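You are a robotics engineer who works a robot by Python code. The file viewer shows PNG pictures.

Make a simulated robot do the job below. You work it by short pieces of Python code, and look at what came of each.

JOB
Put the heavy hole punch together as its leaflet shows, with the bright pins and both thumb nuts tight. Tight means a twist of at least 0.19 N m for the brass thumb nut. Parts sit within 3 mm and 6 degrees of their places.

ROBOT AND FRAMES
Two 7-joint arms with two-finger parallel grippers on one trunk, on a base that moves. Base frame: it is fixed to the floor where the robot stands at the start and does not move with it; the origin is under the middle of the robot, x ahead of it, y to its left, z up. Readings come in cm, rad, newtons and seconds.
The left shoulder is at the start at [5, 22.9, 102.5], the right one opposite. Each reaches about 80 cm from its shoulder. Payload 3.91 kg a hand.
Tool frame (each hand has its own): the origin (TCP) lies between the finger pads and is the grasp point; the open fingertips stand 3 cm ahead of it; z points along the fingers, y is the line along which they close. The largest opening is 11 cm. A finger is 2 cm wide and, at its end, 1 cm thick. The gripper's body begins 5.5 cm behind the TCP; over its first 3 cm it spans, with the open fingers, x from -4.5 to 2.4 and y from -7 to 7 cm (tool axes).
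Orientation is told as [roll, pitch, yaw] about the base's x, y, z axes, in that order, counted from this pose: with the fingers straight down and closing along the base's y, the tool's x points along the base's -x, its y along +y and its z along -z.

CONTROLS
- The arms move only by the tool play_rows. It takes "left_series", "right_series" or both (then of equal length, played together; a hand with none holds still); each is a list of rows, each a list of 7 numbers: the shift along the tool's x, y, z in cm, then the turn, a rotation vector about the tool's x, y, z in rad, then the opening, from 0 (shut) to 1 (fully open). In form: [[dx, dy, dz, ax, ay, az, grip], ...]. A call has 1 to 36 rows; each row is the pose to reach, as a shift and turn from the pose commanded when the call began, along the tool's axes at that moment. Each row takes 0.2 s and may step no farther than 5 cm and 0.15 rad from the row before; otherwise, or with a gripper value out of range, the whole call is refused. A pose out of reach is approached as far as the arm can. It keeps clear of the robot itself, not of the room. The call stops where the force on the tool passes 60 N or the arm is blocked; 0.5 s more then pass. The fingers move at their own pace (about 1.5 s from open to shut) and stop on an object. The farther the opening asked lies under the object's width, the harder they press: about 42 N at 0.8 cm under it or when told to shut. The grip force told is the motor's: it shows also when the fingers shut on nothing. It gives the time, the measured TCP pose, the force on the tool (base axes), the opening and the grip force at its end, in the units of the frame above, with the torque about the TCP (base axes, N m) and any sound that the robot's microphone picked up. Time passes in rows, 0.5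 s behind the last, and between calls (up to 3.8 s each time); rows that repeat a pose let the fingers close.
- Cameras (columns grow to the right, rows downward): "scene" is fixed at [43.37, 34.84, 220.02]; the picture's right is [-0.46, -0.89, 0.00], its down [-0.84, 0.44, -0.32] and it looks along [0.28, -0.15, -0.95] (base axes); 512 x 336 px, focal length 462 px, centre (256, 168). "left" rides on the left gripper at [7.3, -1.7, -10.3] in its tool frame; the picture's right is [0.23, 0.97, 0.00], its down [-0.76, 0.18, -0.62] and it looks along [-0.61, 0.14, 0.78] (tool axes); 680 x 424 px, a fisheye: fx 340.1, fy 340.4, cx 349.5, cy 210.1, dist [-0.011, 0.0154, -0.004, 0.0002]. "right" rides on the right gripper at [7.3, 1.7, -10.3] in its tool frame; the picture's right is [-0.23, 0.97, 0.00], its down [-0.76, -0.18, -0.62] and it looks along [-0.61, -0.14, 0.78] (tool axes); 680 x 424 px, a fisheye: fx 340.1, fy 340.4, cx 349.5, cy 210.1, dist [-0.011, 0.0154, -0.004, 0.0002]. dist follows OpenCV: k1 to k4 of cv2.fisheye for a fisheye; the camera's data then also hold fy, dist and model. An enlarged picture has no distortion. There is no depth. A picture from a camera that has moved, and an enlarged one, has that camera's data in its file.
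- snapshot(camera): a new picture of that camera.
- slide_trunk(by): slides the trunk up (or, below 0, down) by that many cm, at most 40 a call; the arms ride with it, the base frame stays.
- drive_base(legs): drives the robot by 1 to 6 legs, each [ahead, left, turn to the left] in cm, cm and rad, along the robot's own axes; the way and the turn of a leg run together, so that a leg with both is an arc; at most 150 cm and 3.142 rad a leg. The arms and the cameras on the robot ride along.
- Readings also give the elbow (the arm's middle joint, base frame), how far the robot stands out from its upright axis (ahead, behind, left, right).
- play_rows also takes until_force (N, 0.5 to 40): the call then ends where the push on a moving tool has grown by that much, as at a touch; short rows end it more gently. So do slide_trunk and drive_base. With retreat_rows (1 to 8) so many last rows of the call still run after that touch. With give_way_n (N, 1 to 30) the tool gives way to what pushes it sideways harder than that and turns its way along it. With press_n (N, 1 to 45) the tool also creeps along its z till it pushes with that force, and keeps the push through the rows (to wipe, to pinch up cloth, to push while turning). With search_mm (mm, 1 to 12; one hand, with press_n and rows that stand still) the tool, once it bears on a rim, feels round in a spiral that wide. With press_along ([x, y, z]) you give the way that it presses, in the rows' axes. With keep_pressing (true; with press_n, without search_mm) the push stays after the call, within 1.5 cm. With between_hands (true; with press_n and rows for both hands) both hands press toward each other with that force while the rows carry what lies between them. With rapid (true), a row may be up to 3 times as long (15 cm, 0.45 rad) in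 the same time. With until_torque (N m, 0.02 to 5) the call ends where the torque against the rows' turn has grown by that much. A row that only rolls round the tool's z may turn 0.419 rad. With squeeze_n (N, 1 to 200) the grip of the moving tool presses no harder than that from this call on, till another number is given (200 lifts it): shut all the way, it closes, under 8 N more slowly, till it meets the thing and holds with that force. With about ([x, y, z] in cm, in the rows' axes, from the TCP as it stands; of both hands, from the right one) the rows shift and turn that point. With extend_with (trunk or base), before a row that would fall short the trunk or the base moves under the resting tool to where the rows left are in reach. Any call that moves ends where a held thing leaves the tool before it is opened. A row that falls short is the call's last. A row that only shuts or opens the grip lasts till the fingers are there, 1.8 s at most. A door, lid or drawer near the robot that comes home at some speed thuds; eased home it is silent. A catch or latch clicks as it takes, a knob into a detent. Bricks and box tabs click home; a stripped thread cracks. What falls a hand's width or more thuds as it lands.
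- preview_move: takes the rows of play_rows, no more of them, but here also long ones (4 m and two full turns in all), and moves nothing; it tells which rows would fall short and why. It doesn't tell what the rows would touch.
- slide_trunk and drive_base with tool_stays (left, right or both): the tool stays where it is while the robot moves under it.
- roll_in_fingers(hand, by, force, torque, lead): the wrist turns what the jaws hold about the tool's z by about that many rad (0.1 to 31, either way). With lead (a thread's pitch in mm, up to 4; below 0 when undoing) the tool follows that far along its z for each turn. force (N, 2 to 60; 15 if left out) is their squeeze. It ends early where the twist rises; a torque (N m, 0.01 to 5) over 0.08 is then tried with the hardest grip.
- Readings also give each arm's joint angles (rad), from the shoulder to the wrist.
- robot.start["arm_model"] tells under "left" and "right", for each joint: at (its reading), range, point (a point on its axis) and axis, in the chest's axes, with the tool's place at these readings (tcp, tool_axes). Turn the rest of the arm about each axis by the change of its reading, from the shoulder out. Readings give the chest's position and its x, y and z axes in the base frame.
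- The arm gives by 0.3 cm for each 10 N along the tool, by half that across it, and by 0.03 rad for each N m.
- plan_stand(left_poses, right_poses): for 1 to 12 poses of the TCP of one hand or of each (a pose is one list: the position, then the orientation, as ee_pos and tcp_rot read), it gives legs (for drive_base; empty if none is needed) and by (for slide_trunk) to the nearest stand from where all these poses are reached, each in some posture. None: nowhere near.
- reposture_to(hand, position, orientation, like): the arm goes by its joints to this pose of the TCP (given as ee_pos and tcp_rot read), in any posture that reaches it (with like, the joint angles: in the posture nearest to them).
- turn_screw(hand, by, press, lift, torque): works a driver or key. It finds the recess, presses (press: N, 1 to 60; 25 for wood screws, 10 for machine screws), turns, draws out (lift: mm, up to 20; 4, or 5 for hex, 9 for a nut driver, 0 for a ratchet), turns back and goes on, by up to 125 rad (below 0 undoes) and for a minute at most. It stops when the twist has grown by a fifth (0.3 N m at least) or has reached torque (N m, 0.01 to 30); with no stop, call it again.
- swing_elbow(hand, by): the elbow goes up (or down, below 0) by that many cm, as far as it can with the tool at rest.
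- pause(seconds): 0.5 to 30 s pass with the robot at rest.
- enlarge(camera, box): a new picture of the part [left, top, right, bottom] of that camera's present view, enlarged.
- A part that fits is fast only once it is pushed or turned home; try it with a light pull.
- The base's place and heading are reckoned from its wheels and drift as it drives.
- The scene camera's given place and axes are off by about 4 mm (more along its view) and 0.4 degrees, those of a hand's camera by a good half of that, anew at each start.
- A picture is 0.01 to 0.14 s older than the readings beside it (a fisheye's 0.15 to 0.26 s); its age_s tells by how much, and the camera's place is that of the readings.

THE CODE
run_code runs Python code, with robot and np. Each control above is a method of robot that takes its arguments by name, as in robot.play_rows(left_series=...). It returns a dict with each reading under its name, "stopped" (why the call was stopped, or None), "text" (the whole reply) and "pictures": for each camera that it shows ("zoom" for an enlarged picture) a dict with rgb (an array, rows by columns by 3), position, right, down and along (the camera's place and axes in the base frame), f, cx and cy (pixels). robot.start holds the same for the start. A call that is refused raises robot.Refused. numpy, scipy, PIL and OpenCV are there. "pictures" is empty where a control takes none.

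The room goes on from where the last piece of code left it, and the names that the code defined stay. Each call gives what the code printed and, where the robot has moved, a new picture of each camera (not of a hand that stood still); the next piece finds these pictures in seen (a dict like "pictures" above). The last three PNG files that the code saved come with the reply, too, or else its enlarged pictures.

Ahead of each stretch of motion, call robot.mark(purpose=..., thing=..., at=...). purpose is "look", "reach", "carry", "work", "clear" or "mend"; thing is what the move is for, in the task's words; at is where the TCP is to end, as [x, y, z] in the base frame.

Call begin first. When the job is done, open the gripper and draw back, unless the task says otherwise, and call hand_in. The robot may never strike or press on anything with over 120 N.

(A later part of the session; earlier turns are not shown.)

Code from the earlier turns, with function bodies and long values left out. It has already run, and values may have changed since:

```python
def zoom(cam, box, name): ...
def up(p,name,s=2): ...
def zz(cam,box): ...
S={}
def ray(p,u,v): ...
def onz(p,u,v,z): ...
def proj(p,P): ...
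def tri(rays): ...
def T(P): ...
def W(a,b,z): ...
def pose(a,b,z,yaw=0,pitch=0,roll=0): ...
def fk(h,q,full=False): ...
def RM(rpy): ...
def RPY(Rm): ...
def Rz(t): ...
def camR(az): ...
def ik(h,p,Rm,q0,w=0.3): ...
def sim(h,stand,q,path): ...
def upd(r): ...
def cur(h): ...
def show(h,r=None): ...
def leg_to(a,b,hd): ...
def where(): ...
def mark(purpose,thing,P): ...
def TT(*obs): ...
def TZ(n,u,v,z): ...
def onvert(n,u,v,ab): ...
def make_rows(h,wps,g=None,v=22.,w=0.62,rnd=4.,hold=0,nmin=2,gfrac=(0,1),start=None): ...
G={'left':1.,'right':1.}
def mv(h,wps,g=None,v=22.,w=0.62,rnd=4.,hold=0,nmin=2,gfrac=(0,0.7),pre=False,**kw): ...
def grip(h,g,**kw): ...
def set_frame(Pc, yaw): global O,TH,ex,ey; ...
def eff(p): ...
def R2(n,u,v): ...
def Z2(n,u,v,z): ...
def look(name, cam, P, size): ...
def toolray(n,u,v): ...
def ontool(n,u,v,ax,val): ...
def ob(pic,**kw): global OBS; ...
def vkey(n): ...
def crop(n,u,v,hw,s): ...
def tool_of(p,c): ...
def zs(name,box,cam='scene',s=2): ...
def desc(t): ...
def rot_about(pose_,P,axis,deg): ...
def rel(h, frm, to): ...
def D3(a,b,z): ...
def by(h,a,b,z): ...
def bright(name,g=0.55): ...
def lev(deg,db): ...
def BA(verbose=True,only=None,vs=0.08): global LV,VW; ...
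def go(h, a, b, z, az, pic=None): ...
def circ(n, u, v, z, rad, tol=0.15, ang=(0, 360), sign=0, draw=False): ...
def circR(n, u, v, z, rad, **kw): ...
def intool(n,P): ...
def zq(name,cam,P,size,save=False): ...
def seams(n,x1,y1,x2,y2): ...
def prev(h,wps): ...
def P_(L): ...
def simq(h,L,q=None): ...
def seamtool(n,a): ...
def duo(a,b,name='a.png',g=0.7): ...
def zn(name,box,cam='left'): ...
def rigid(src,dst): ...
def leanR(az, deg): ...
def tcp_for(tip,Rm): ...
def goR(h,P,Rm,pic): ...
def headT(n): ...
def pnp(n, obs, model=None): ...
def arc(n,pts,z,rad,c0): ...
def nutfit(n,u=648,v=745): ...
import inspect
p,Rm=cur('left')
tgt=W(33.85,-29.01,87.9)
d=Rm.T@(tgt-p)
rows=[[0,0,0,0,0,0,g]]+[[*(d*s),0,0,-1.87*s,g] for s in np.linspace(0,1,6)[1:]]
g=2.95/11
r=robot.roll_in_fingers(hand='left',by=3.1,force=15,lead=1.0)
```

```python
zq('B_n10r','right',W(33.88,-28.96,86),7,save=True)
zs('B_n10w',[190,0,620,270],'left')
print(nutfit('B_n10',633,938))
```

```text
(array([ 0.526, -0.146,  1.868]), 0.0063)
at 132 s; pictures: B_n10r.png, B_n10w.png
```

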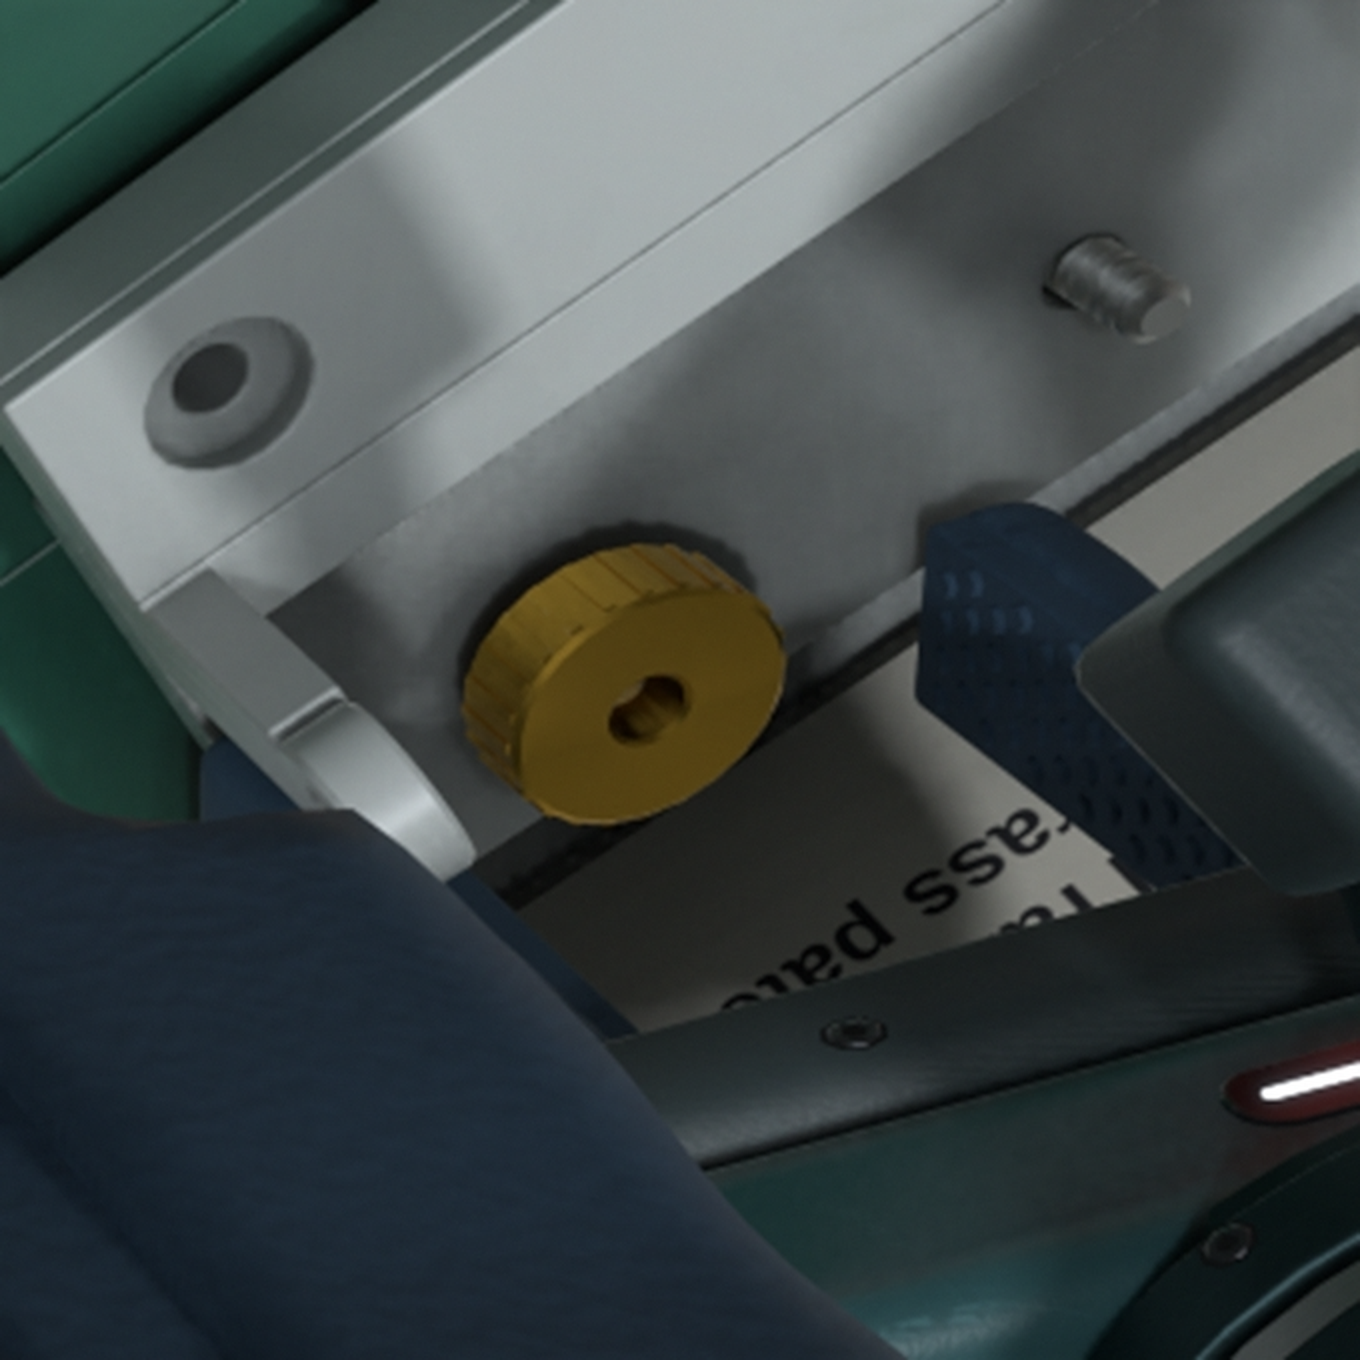

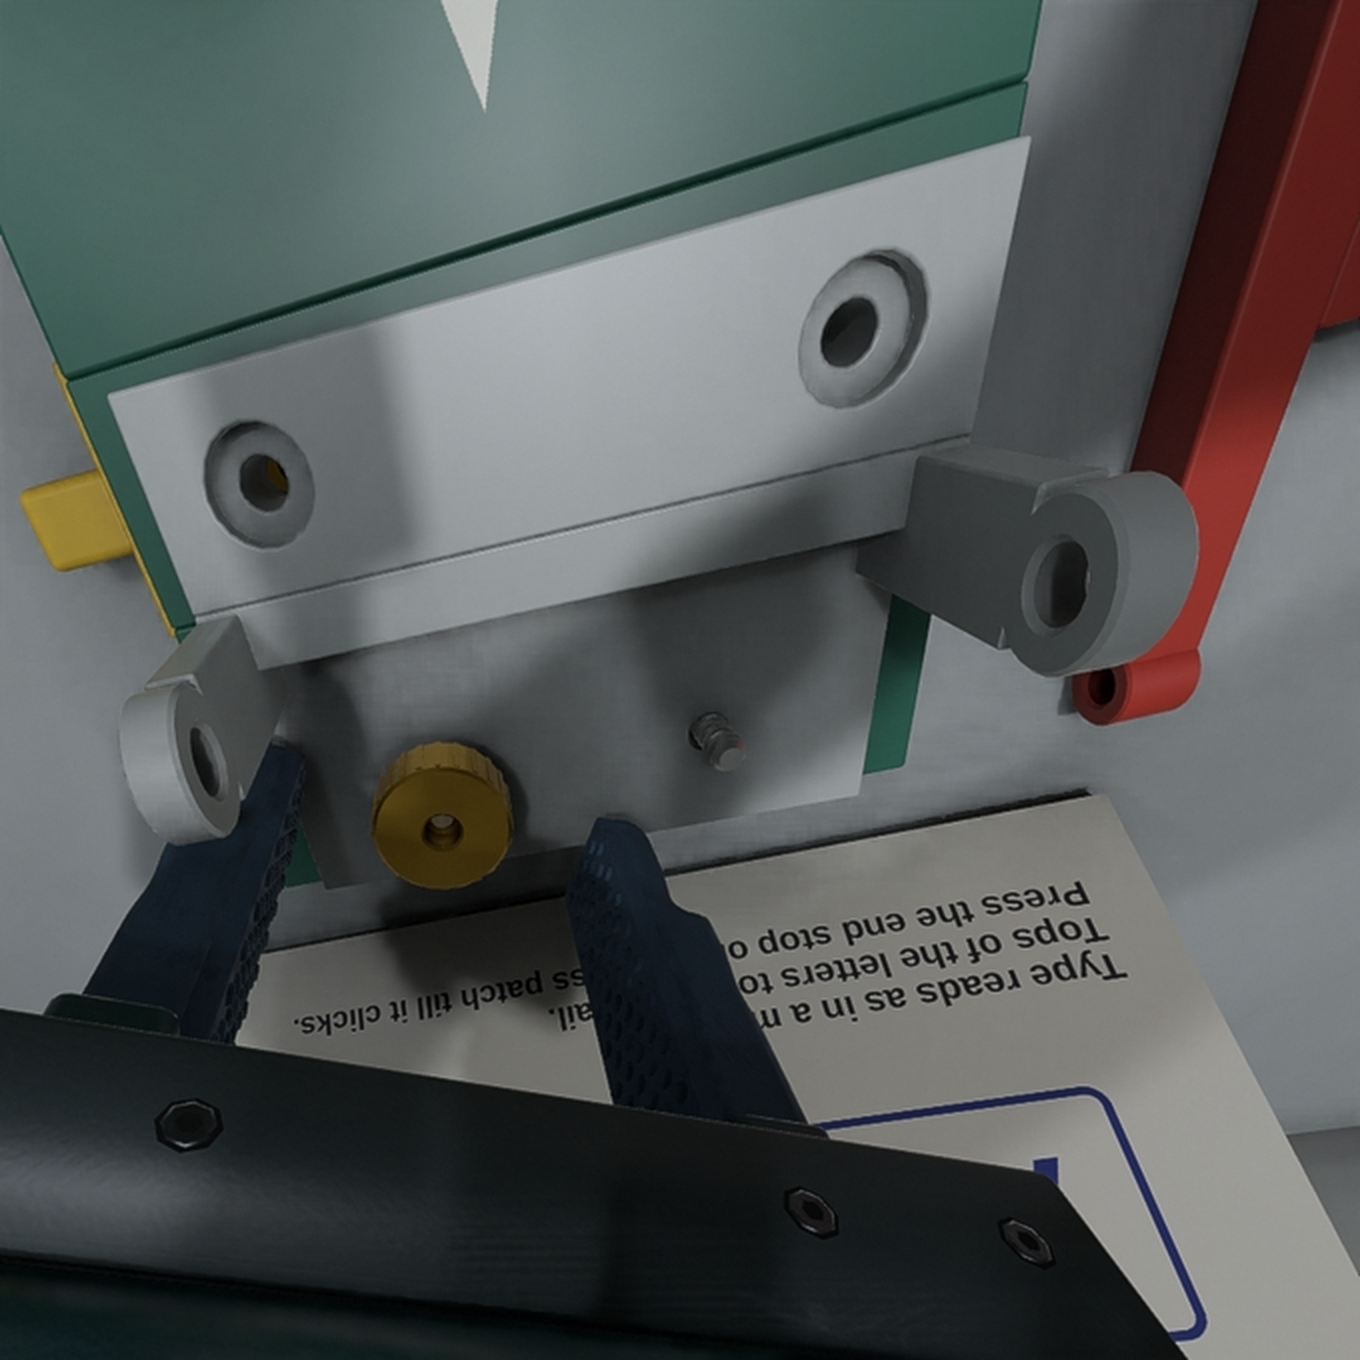

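```python
def depth(n,c,u,v,r=0.2):
    q=ontool(n,u,v,0,c[0]-r); return q[2]-c[2]
for n,hc,e in (('B_n8',(648,1090),(647,1056)),('B_n9',(655,1092),(655,1060)),('B_n10',(633,938),(633,915))):
    c,res=nutfit(n,*hc); print(n,c,res,depth(n,c,*e))
```

```text
B_n8 [0.06  0.01  1.587] 0.0085 0.6238621812177827
B_n9 [-0.173  0.102  1.983] 0.0048 0.6045389189451817
B_n10 [ 0.526 -0.146  1.868] 0.0063 0.5837440581021025
at 132 s; pictures: none, as the robot has not moved
```

```python
for uv in [(600,818),(640,828),(668,905),(705,915),(760,1020),(808,1122)]:
    print(uv,ontool('B_n10w',*uv,0,1.0))
for uv in [(272,745),(303,755),(160,865),(130,920),(88,995)]:
    print(uv,ontool('B_n10w',*uv,0,1.0))
c,_=nutfit('B_n10',633,938)
p,Rm=cur('left'); print(T(p+Rm@c))
print(TZ('B_n10w',288,707,84.05),TZ('B_n10w',858,572,84.05),TZ('B_n10w',729,757,85.46),TZ('B_n10w',263,482,85.13),TZ('B_n10w',849,332,85.13))
```

```text
(600, 818) [1.    2.86  2.861]
(640, 828) [1.    3.67  2.804]
(668, 905) [1.    3.577 0.189]
(705, 915) [1.    4.216 0.11 ]
(760, 1020) [ 1.     4.301 -2.368]
(808, 1122) [ 1.     4.282 -4.144]
(272, 745) [ 1.    -3.428  2.935]
(303, 755) [ 1.    -2.847  2.803]
(160, 865) [ 1.    -4.15  -1.405]
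(130, 920) [ 1.    -4.144 -2.648]
(88, 995) [ 1.    -4.147 -4.   ]
[ 33.805 -28.981  86.116]
[ 31.617 -31.349  84.05 ] [ 31.6   -21.299  84.05 ] [ 33.728 -23.759  85.46 ] [ 28.087 -30.227  85.13 ] [ 28.253 -22.245  85.13 ]
at 132 s; pictures: none, as the robot has not moved
```

```python
mark('work','right thumb nut',W(33.8,-28.98,87.5))
g=3.3/11
d=np.array([0.526,-0.146-0.03,0.0])
back=np.radians(206.3-71)
rows=[[0,0,0,0,0,0,g]]+[[*(d*min(1,s*2)),0,0,-back*s,g] for s in np.linspace(0,1,7)[1:]]
r=robot.play_rows(left_series=rows); G['left']=g; upd(r); show('left',r)
zs('B_n11',[295,75,415,195],'left'); print(nutfit('B_n11',650,1070))
```

```text
left T [ 33.63 -29.07  87.82] az -71.1 lean [ 0.24 -0.34] w 3.29 gf 0.0 F [-0.8  0.2  0.1] Tq [-0.01 -0.01 -0.02] q [ 1.34  0.32 -1.36  0.85 -1.83  1.52 -0.16] elb [ 18.  -4. 109.] stop: None
   > left joints allow a turn about the tool's z of: [2.793, -3.142]
   > stops so far: 1
(array([ 0.072, -0.015,  1.67 ]), 0.022)
at 135 s; pictures: scene, left, B_n11.png
```

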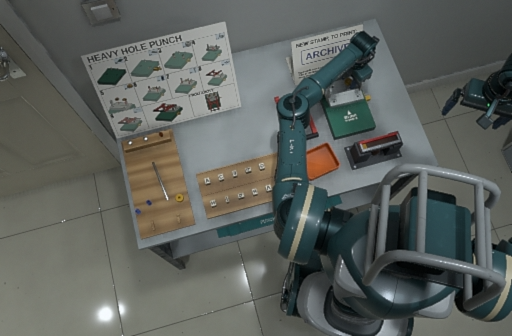

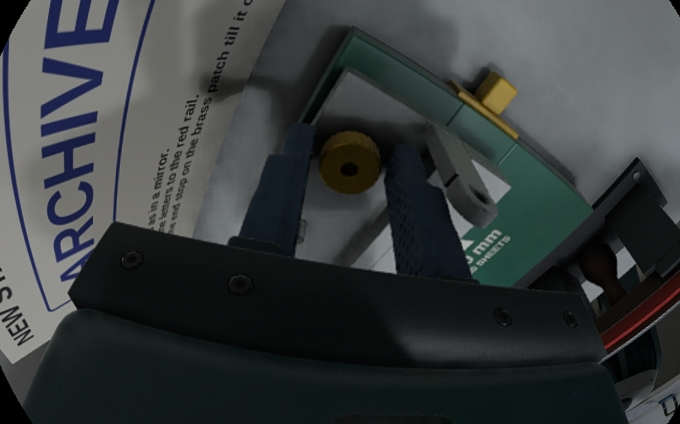

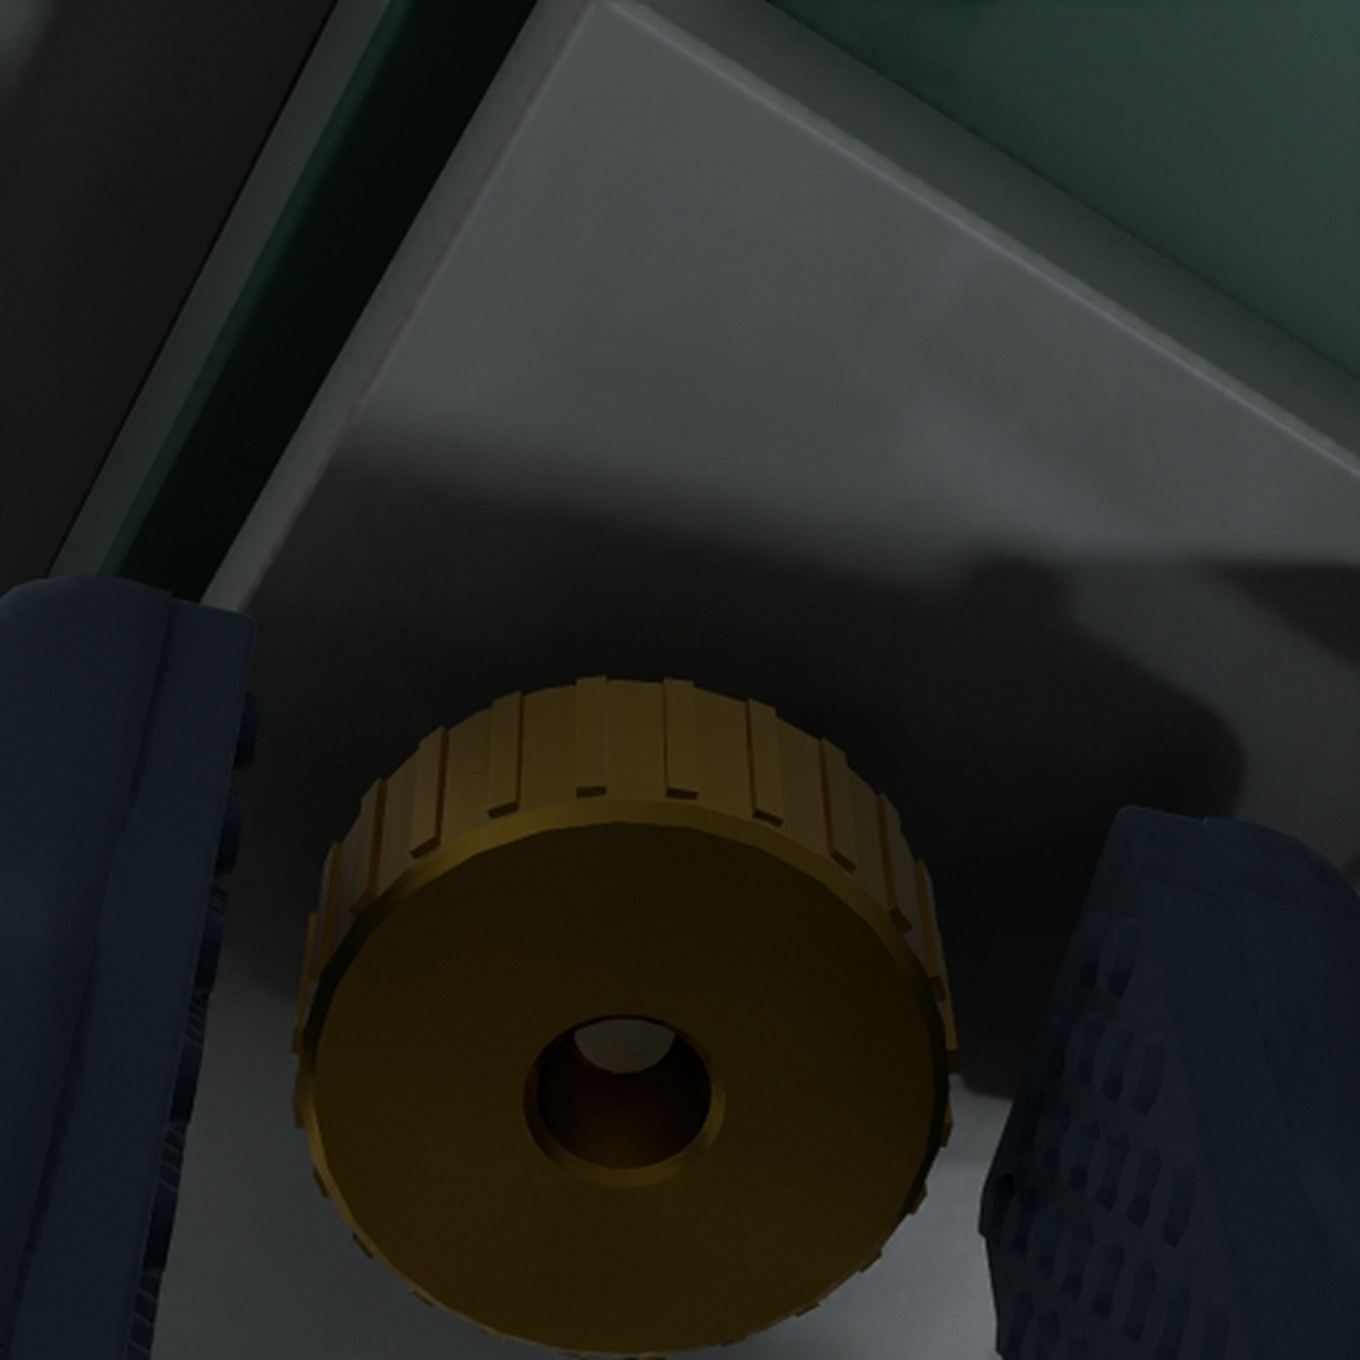

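```python
c,_=nutfit('B_n11',624,1101); print(c,depth('B_n11',c,625,1074))
GC,GO=2.05/11,3.0/11
STK=2.18
def strokes(n,d0=(0,0,0),lead=0.1):
    rows=[];z=d0[2];dz=lead*STK/(2*np.pi)
    for i in range(n):
        rows.append([0 if i==0 else d0[0],0 if i==0 else d0[1],0 if i==0 else z,0,0,0,GC])
        for s in np.linspace(0,1,7)[1:]: rows.append([d0[0],d0[1],z+dz*s,0,0,STK*s,GC])
        z+=dz
        rows.append([d0[0],d0[1],z,0,0,STK,GO])
        for s in np.linspace(1,0,7)[1:]: rows.append([d0[0],d0[1],z,0,0,STK*s,GO])
    r=robot.play_rows(left_series=rows); G['left']=GO; upd(r); show('left',r); return r
def fwd(d0=(0,0,0),lead=0.1,gc=None,ang=None,n=6,**kw):
    gc=GC if gc is None else gc; ang=STK if ang is None else ang
    dz=lead*ang/(2*np.pi)
    rows=[[0,0,0,0,0,0,gc]]+[[d0[0],d0[1],d0[2]+dz*s,0,0,ang*s,gc] for s in np.linspace(0,1,n+1)[1:]]
    r=robot.play_rows(left_series=rows,**kw); G['left']=gc; upd(r); show('left',r); return r
def bwd(ang=None,d0=(0,0,0)):
    ang=STK if ang is None else ang
    n=int(np.ceil(abs(ang)/0.4))
    rows=[[0,0,0,0,0,0,GO]]+[[*(np.array(d0)*s),0,0,-ang*s,GO] for s in np.linspace(0,1,n+1)[1:]]
    r=robot.play_rows(left_series=rows); G['left']=GO; upd(r); show('left',r); return r
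r=fwd((-0.05,-0.05,0),until_torque=0.12)
zs('B_n12',[295,75,415,195],'left')
```

```text
[-0.161 -0.014  1.859] 0.5569760643379837
left T [ 33.63 -28.92  87.81] az 163.8 lean [ 0.09 -0.09] w 2.39 gf 15.1 F [-1.3  0.1  0. ] Tq [-0.02  0.05  0.  ] q [ 1.38  0.33 -1.46  0.85 -1.74  1.48 -2.33] elb [ 18.  -3. 110.] stop: None
   > left joints allow a turn about the tool's z of: [0.524, -5.411]
   > stops so far: 1
at 138 s; pictures: scene, left, B_n12.png
```

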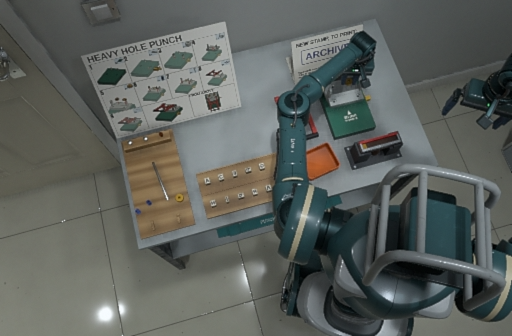

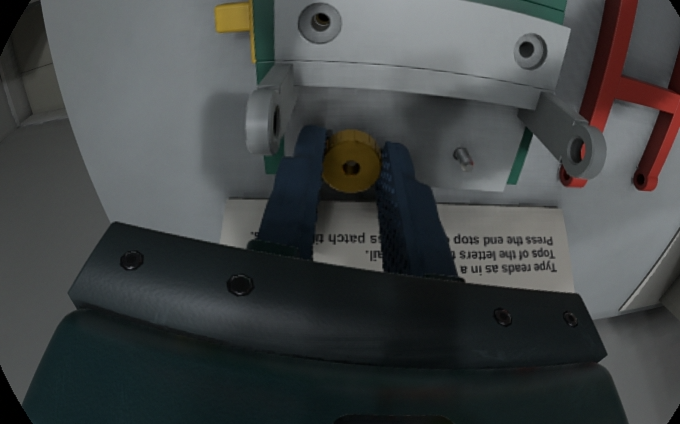

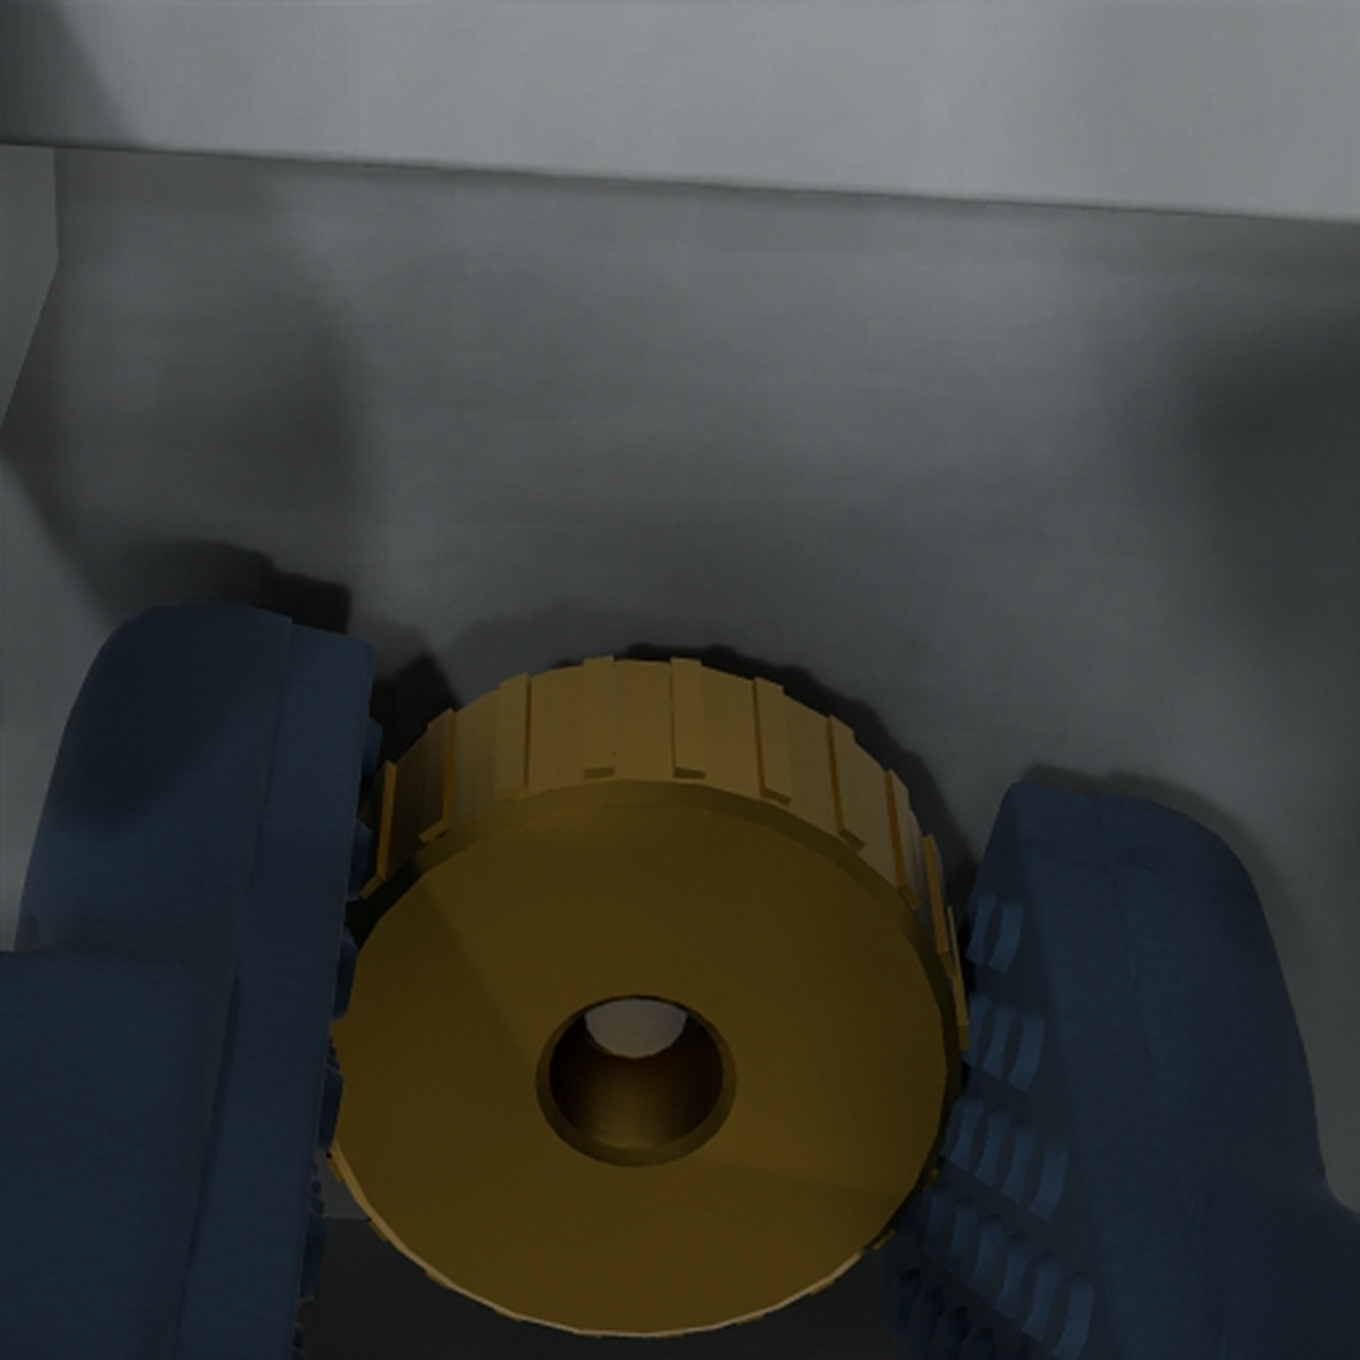

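```python
zq('B_n12r','right',W(33.88,-28.96,86),7,save=True)
r=robot.snapshot(camera='left'); print(r['text'])
print({k:v for k,v in r['pictures']['left'].items() if k!='rgb'})
print({k:v for k,v in S['B_n12'].items() if k!='rgb'})
print({k:v for k,v in S['B_n8'].items() if k!='rgb'})
```

```text
taken
{'position': array([ 88.06, -25.89,  98.17]), 'right': array([ 0.283,  0.959, -0.002]), 'down': array([ 0.75 , -0.22 ,  0.624]), 'along': array([ 0.599, -0.178, -0.781]), 'f': 340.1, 'cx': 349.5, 'cy': 210.1, 'fy': 340.4, 'dist': array([-0.011,  0.015, -0.004,  0.   ]), 'model': 'fisheye', 'age_s': 0.206}
{'position': array([ 88.06, -25.89,  98.17]), 'right': array([ 0.283,  0.959, -0.002]), 'down': array([ 0.75 , -0.22 ,  0.624]), 'along': array([ 0.599, -0.178, -0.781]), 'f': 1784.3, 'cx': 308.3, 'cy': 758.8, 'age_s': 0.206, 'tool': (array([ 95.254, -28.034,  87.879]), array([[-0.87 ,  0.494,  0.001],
       [ 0.494,  0.87 , -0.002],
       [-0.001, -0.001, -1.   ]])), 'cam': 'left'}
{'position': array([ 88.03, -26.26,  97.99]), 'right': array([ 0.269,  0.963, -0.002]), 'down': array([ 0.75 , -0.208,  0.628]), 'along': array([ 0.605, -0.17 , -0.778]), 'f': 1784.3, 'cx': 308.3, 'cy': 758.8, 'age_s': 0.205, 'tool': (array([ 95.299, -28.313,  87.732]), array([[-0.877,  0.481,  0.005],
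       [ 0.481,  0.877, -0.003],
       [-0.006, -0.   , -1.   ]])), 'cam': 'left'}
at 138 s; pictures: B_n12r.png
```

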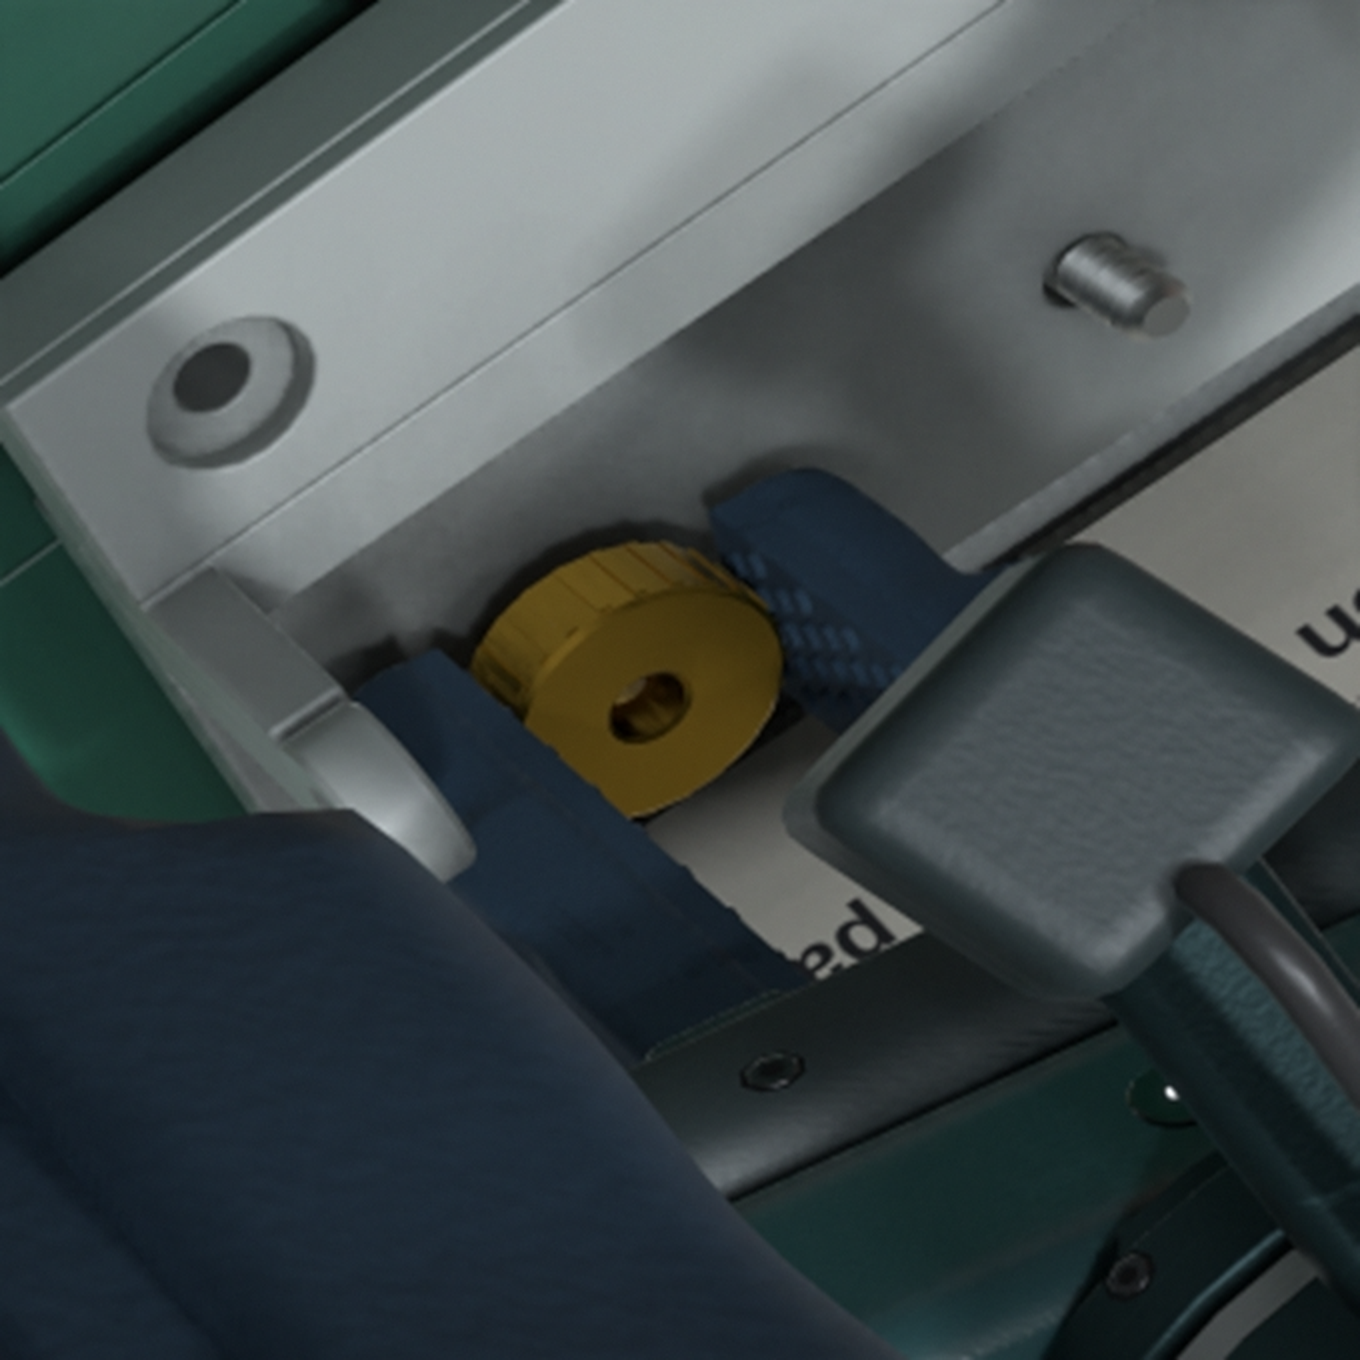

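```python
def cyc(n,lead=0.1):
    rows=[];z=0;dz=lead*STK/(2*np.pi)
    for i in range(n):
        rows.append([0,0,z,0,0,0,GO])
        for s in np.linspace(0,1,7)[1:]: rows.append([0,0,z,0,0,-STK*s,GO])
        rows.append([0,0,z,0,0,-STK,GC])
        for s in np.linspace(0,1,7)[1:]: rows.append([0,0,z+dz*s,0,0,-STK*(1-s),GC])
        z+=dz
    r=robot.play_rows(left_series=rows); G['left']=GC; upd(r); show('left',r); return r
mark('work','right thumb nut',W(33.75,-28.98,87.5))
for i in range(2):
    r=cyc(2); print(r['time_s'])
    if abs(r['left_wrist_torque'][2])>0.08 or np.linalg.norm(r['left_ft_force'])>9: break
zs('B_n13',[295,75,415,195],'left')
zq('B_n13r','right',W(33.88,-28.96,86),7,save=True)
```

```text
left T [ 33.69 -28.99  87.68] az 163.7 lean [ 0.39 -0.29] w 2.33 gf 15.4 F [-2.7  1.   0.3] Tq [0.01 0.01 0.02] q [ 1.38  0.34 -1.48  0.86 -1.73  1.47 -2.33] elb [ 18.  -3. 110.] stop: None
   > left joints allow a turn about the tool's z of: [0.524, -5.411]
   > stops so far: 1
145.6
left T [ 33.67 -29.04  87.68] az 163.7 lean [ 0.42 -0.18] w 2.33 gf 13.6 F [-0.9  0.8  0. ] Tq [-0.03 -0.01  0.01] q [ 1.39  0.34 -1.48  0.85 -1.72  1.47 -2.34] elb [ 18.  -3. 110.] stop: None
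   > left joints allow a turn about the tool's z of: [0.524, -5.411]
   > stops so far: 1
153.9
at 154 s; pictures: scene, B_n13.png, B_n13r.png
```

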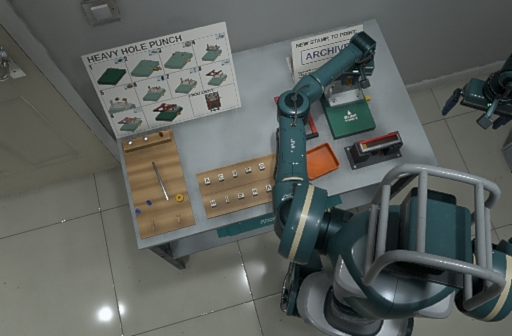

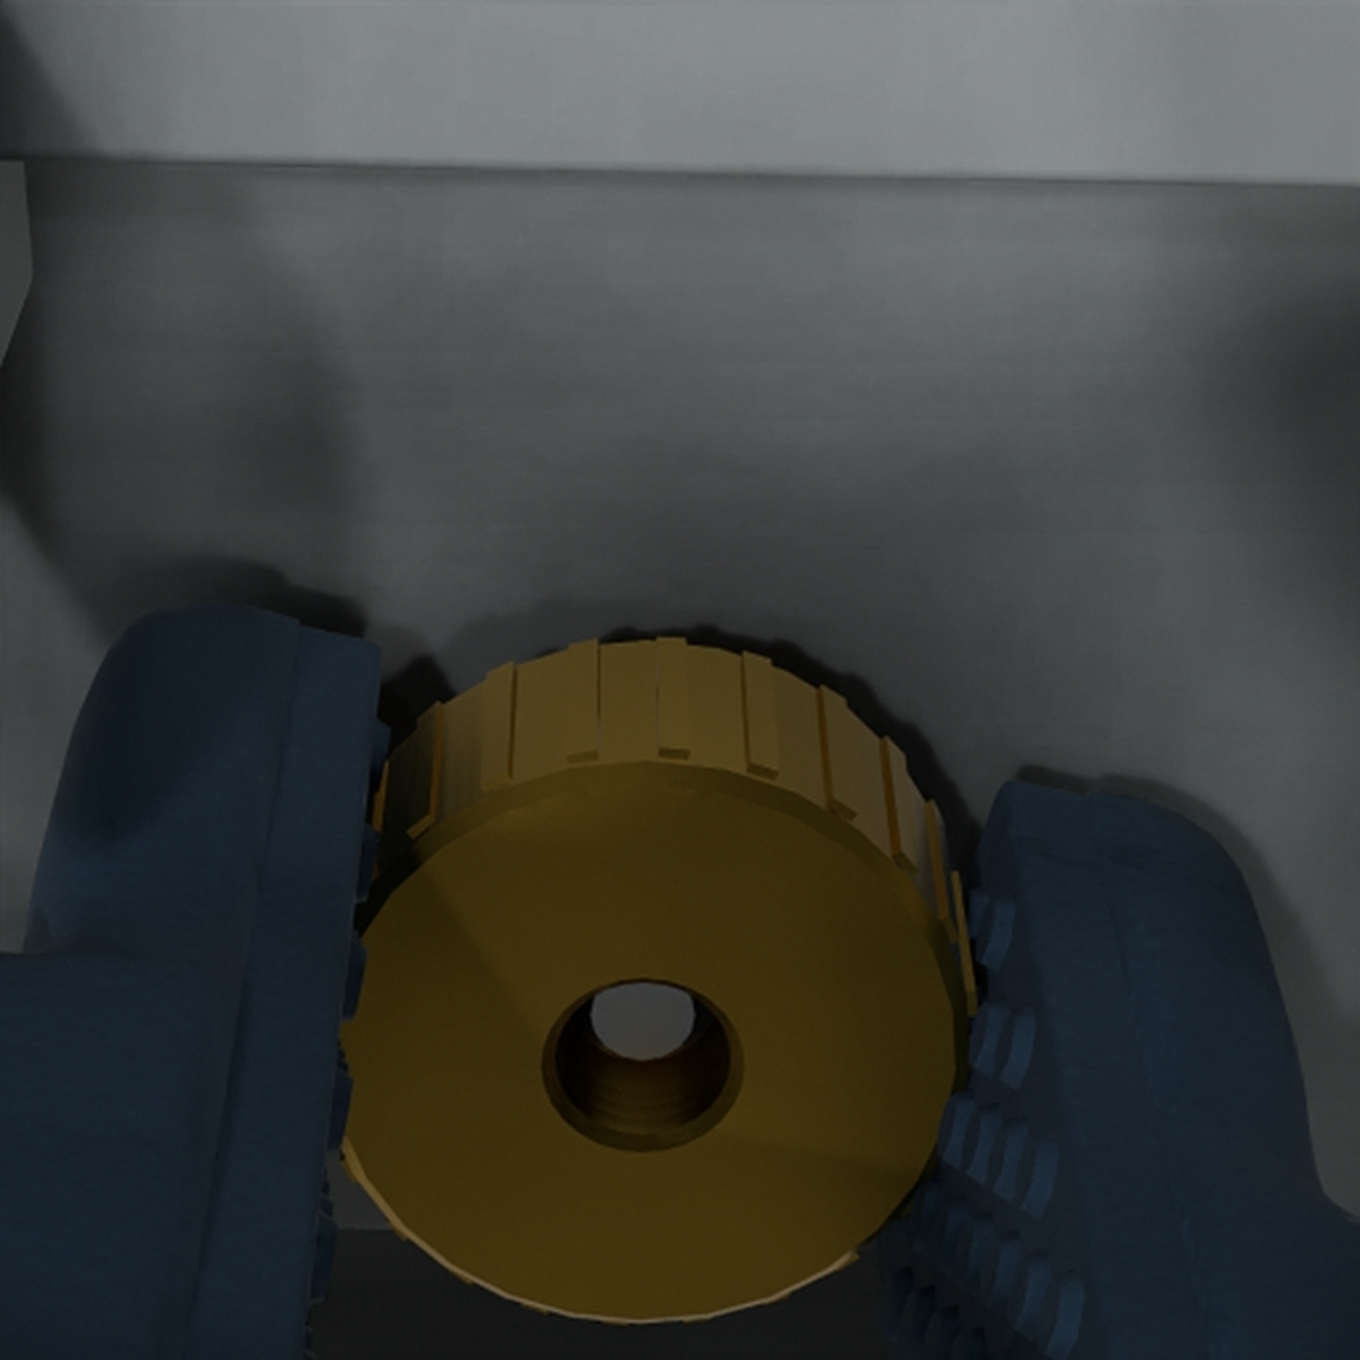

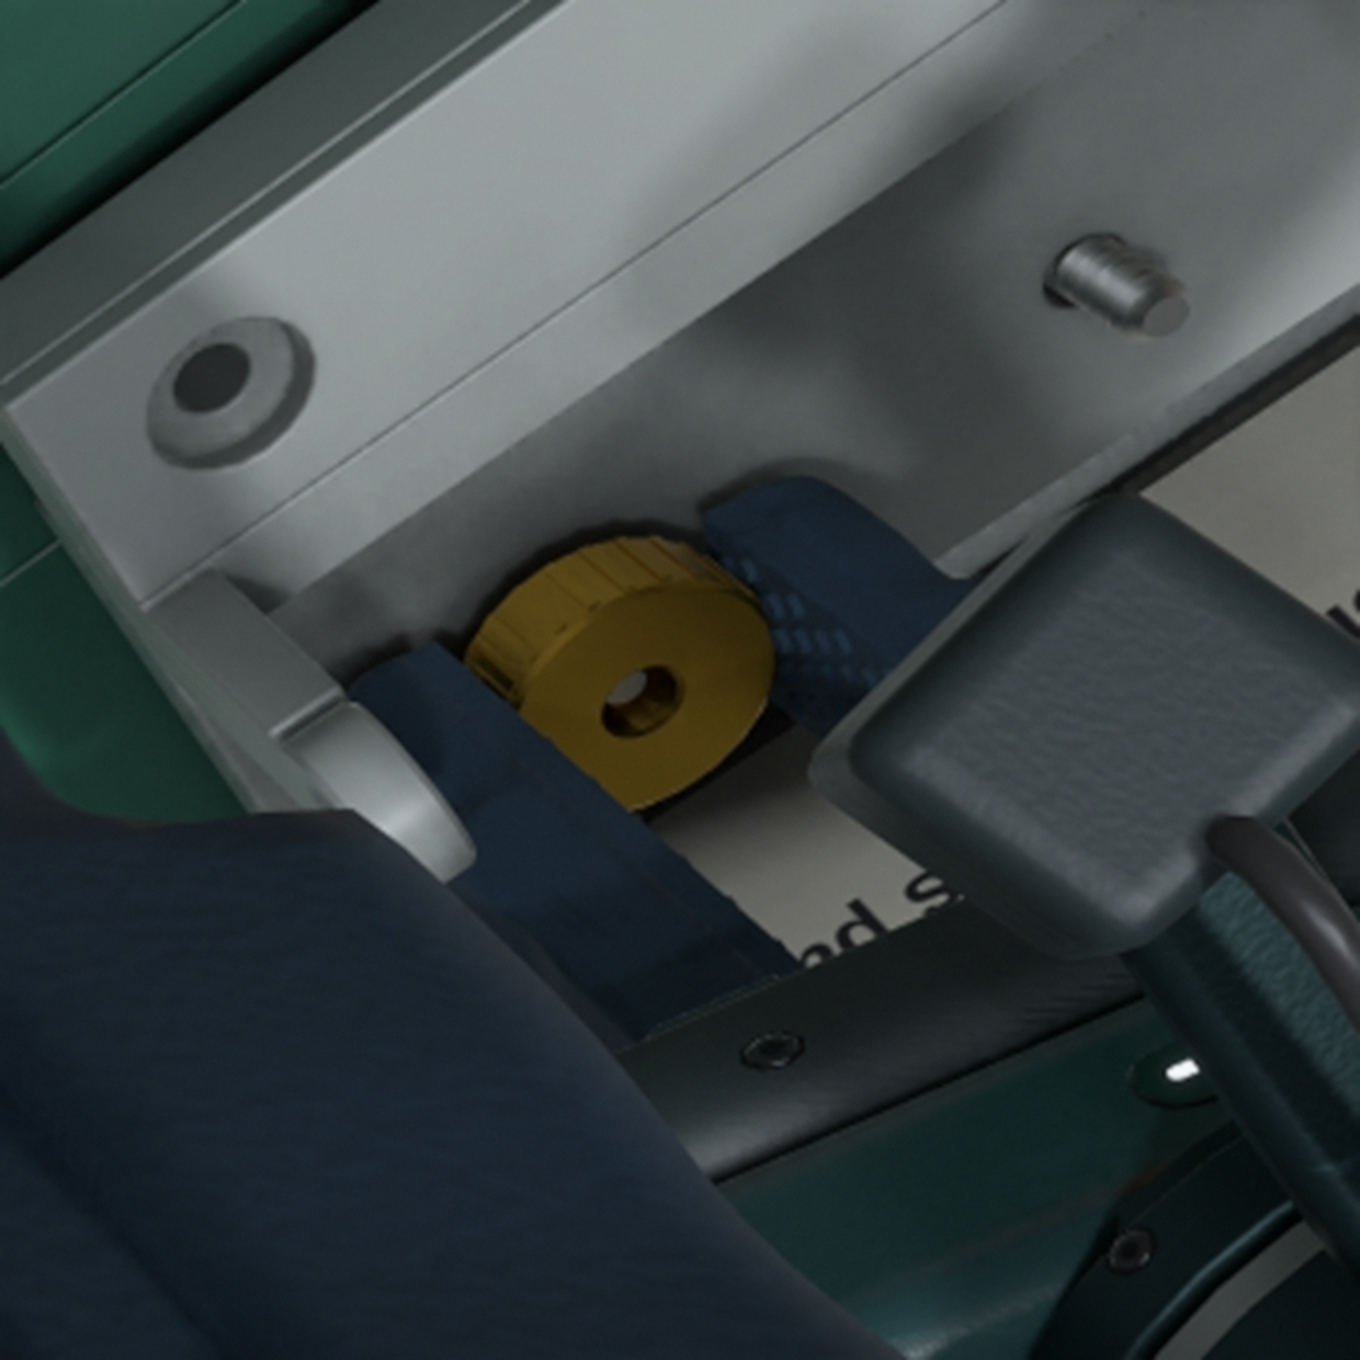

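```python
c,_=nutfit('B_n13',643,1064); print(c,depth('B_n13',c,643,1060))
def brief(r): return (r['time_s'],np.round(T(np.array(r['left_ee_pos'])),2).tolist(),r['left_ft_force'],r['left_wrist_torque'],r['left_width'],r['stopped'])
import io,contextlib
def rundown(n):
    for i in range(n):
        with contextlib.redirect_stdout(io.StringIO()):
            r0=bwd(); r=fwd(until_torque=0.12)
        print(i,brief(r))
        if r['stopped'] or abs(r['left_wrist_torque'][2])>0.08 or np.linalg.norm(r['left_ft_force'])>9 or r['left_ee_pos'][2]<87.25: break
    return r
r=rundown(7)
show('left',r)
zs('B_n14',[295,75,415,195],'left')
zq('B_n14r','right',W(33.88,-28.96,86),7,save=True)
```

```text
[-0.023  0.013  1.908] 0.4099119499476187
0 (158.5, [33.69, -28.91, 87.59], [-2.4, 1.5, -0.3], [0.01, 0.06, -0.01], 2.43, None)
1 (163.3, [33.74, -28.92, 87.63], [-0.8, -1.3, 1.1], [0.03, -0.07, 0.01], 2.33, None)
2 (167.6, [33.71, -28.91, 87.62], [-1.0, -2.3, -0.2], [-0.06, 0.0, 0.03], 2.4, None)
3 (171.9, [33.69, -28.82, 87.58], [-0.3, -2.5, 1.2], [-0.13, 0.11, 0.03], 2.34, None)
4 (176.4, [33.81, -28.97, 87.53], [2.3, -1.9, -1.2], [-0.1, -0.02, 0.01], 2.41, None)
5 (180.2, [33.73, -28.8, 87.62], [-1.0, 1.2, -0.3], [0.0, 0.0, 0.02], 2.33, 'stopped in row 4 (left hand): the torque grew by the amount asked; the commanded pose is now the measured one')
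left T [ 33.73 -28.8   87.62] az -97.5 lean [ 0.16 -0.08] w 2.33 gf 14.3 F [-1.3  0.9 -0.3] Tq [0.   0.   0.02] q [ 1.36  0.33 -1.43  0.85 -1.77  1.49 -0.62] elb [ 18.  -3. 109.] stop: stopped in row 4 (left hand): the torque grew by the amount asked; the commanded pose is now the measured one
   > left joints allow a turn about the tool's z of: [2.269, -3.665]
   > stops so far: 1
   > stopped in row 4 (left hand): the torque grew by the amount asked; the commanded pose is now the measured one
at 180 s; pictures: scene, left, B_n14.png, B_n14r.png
```

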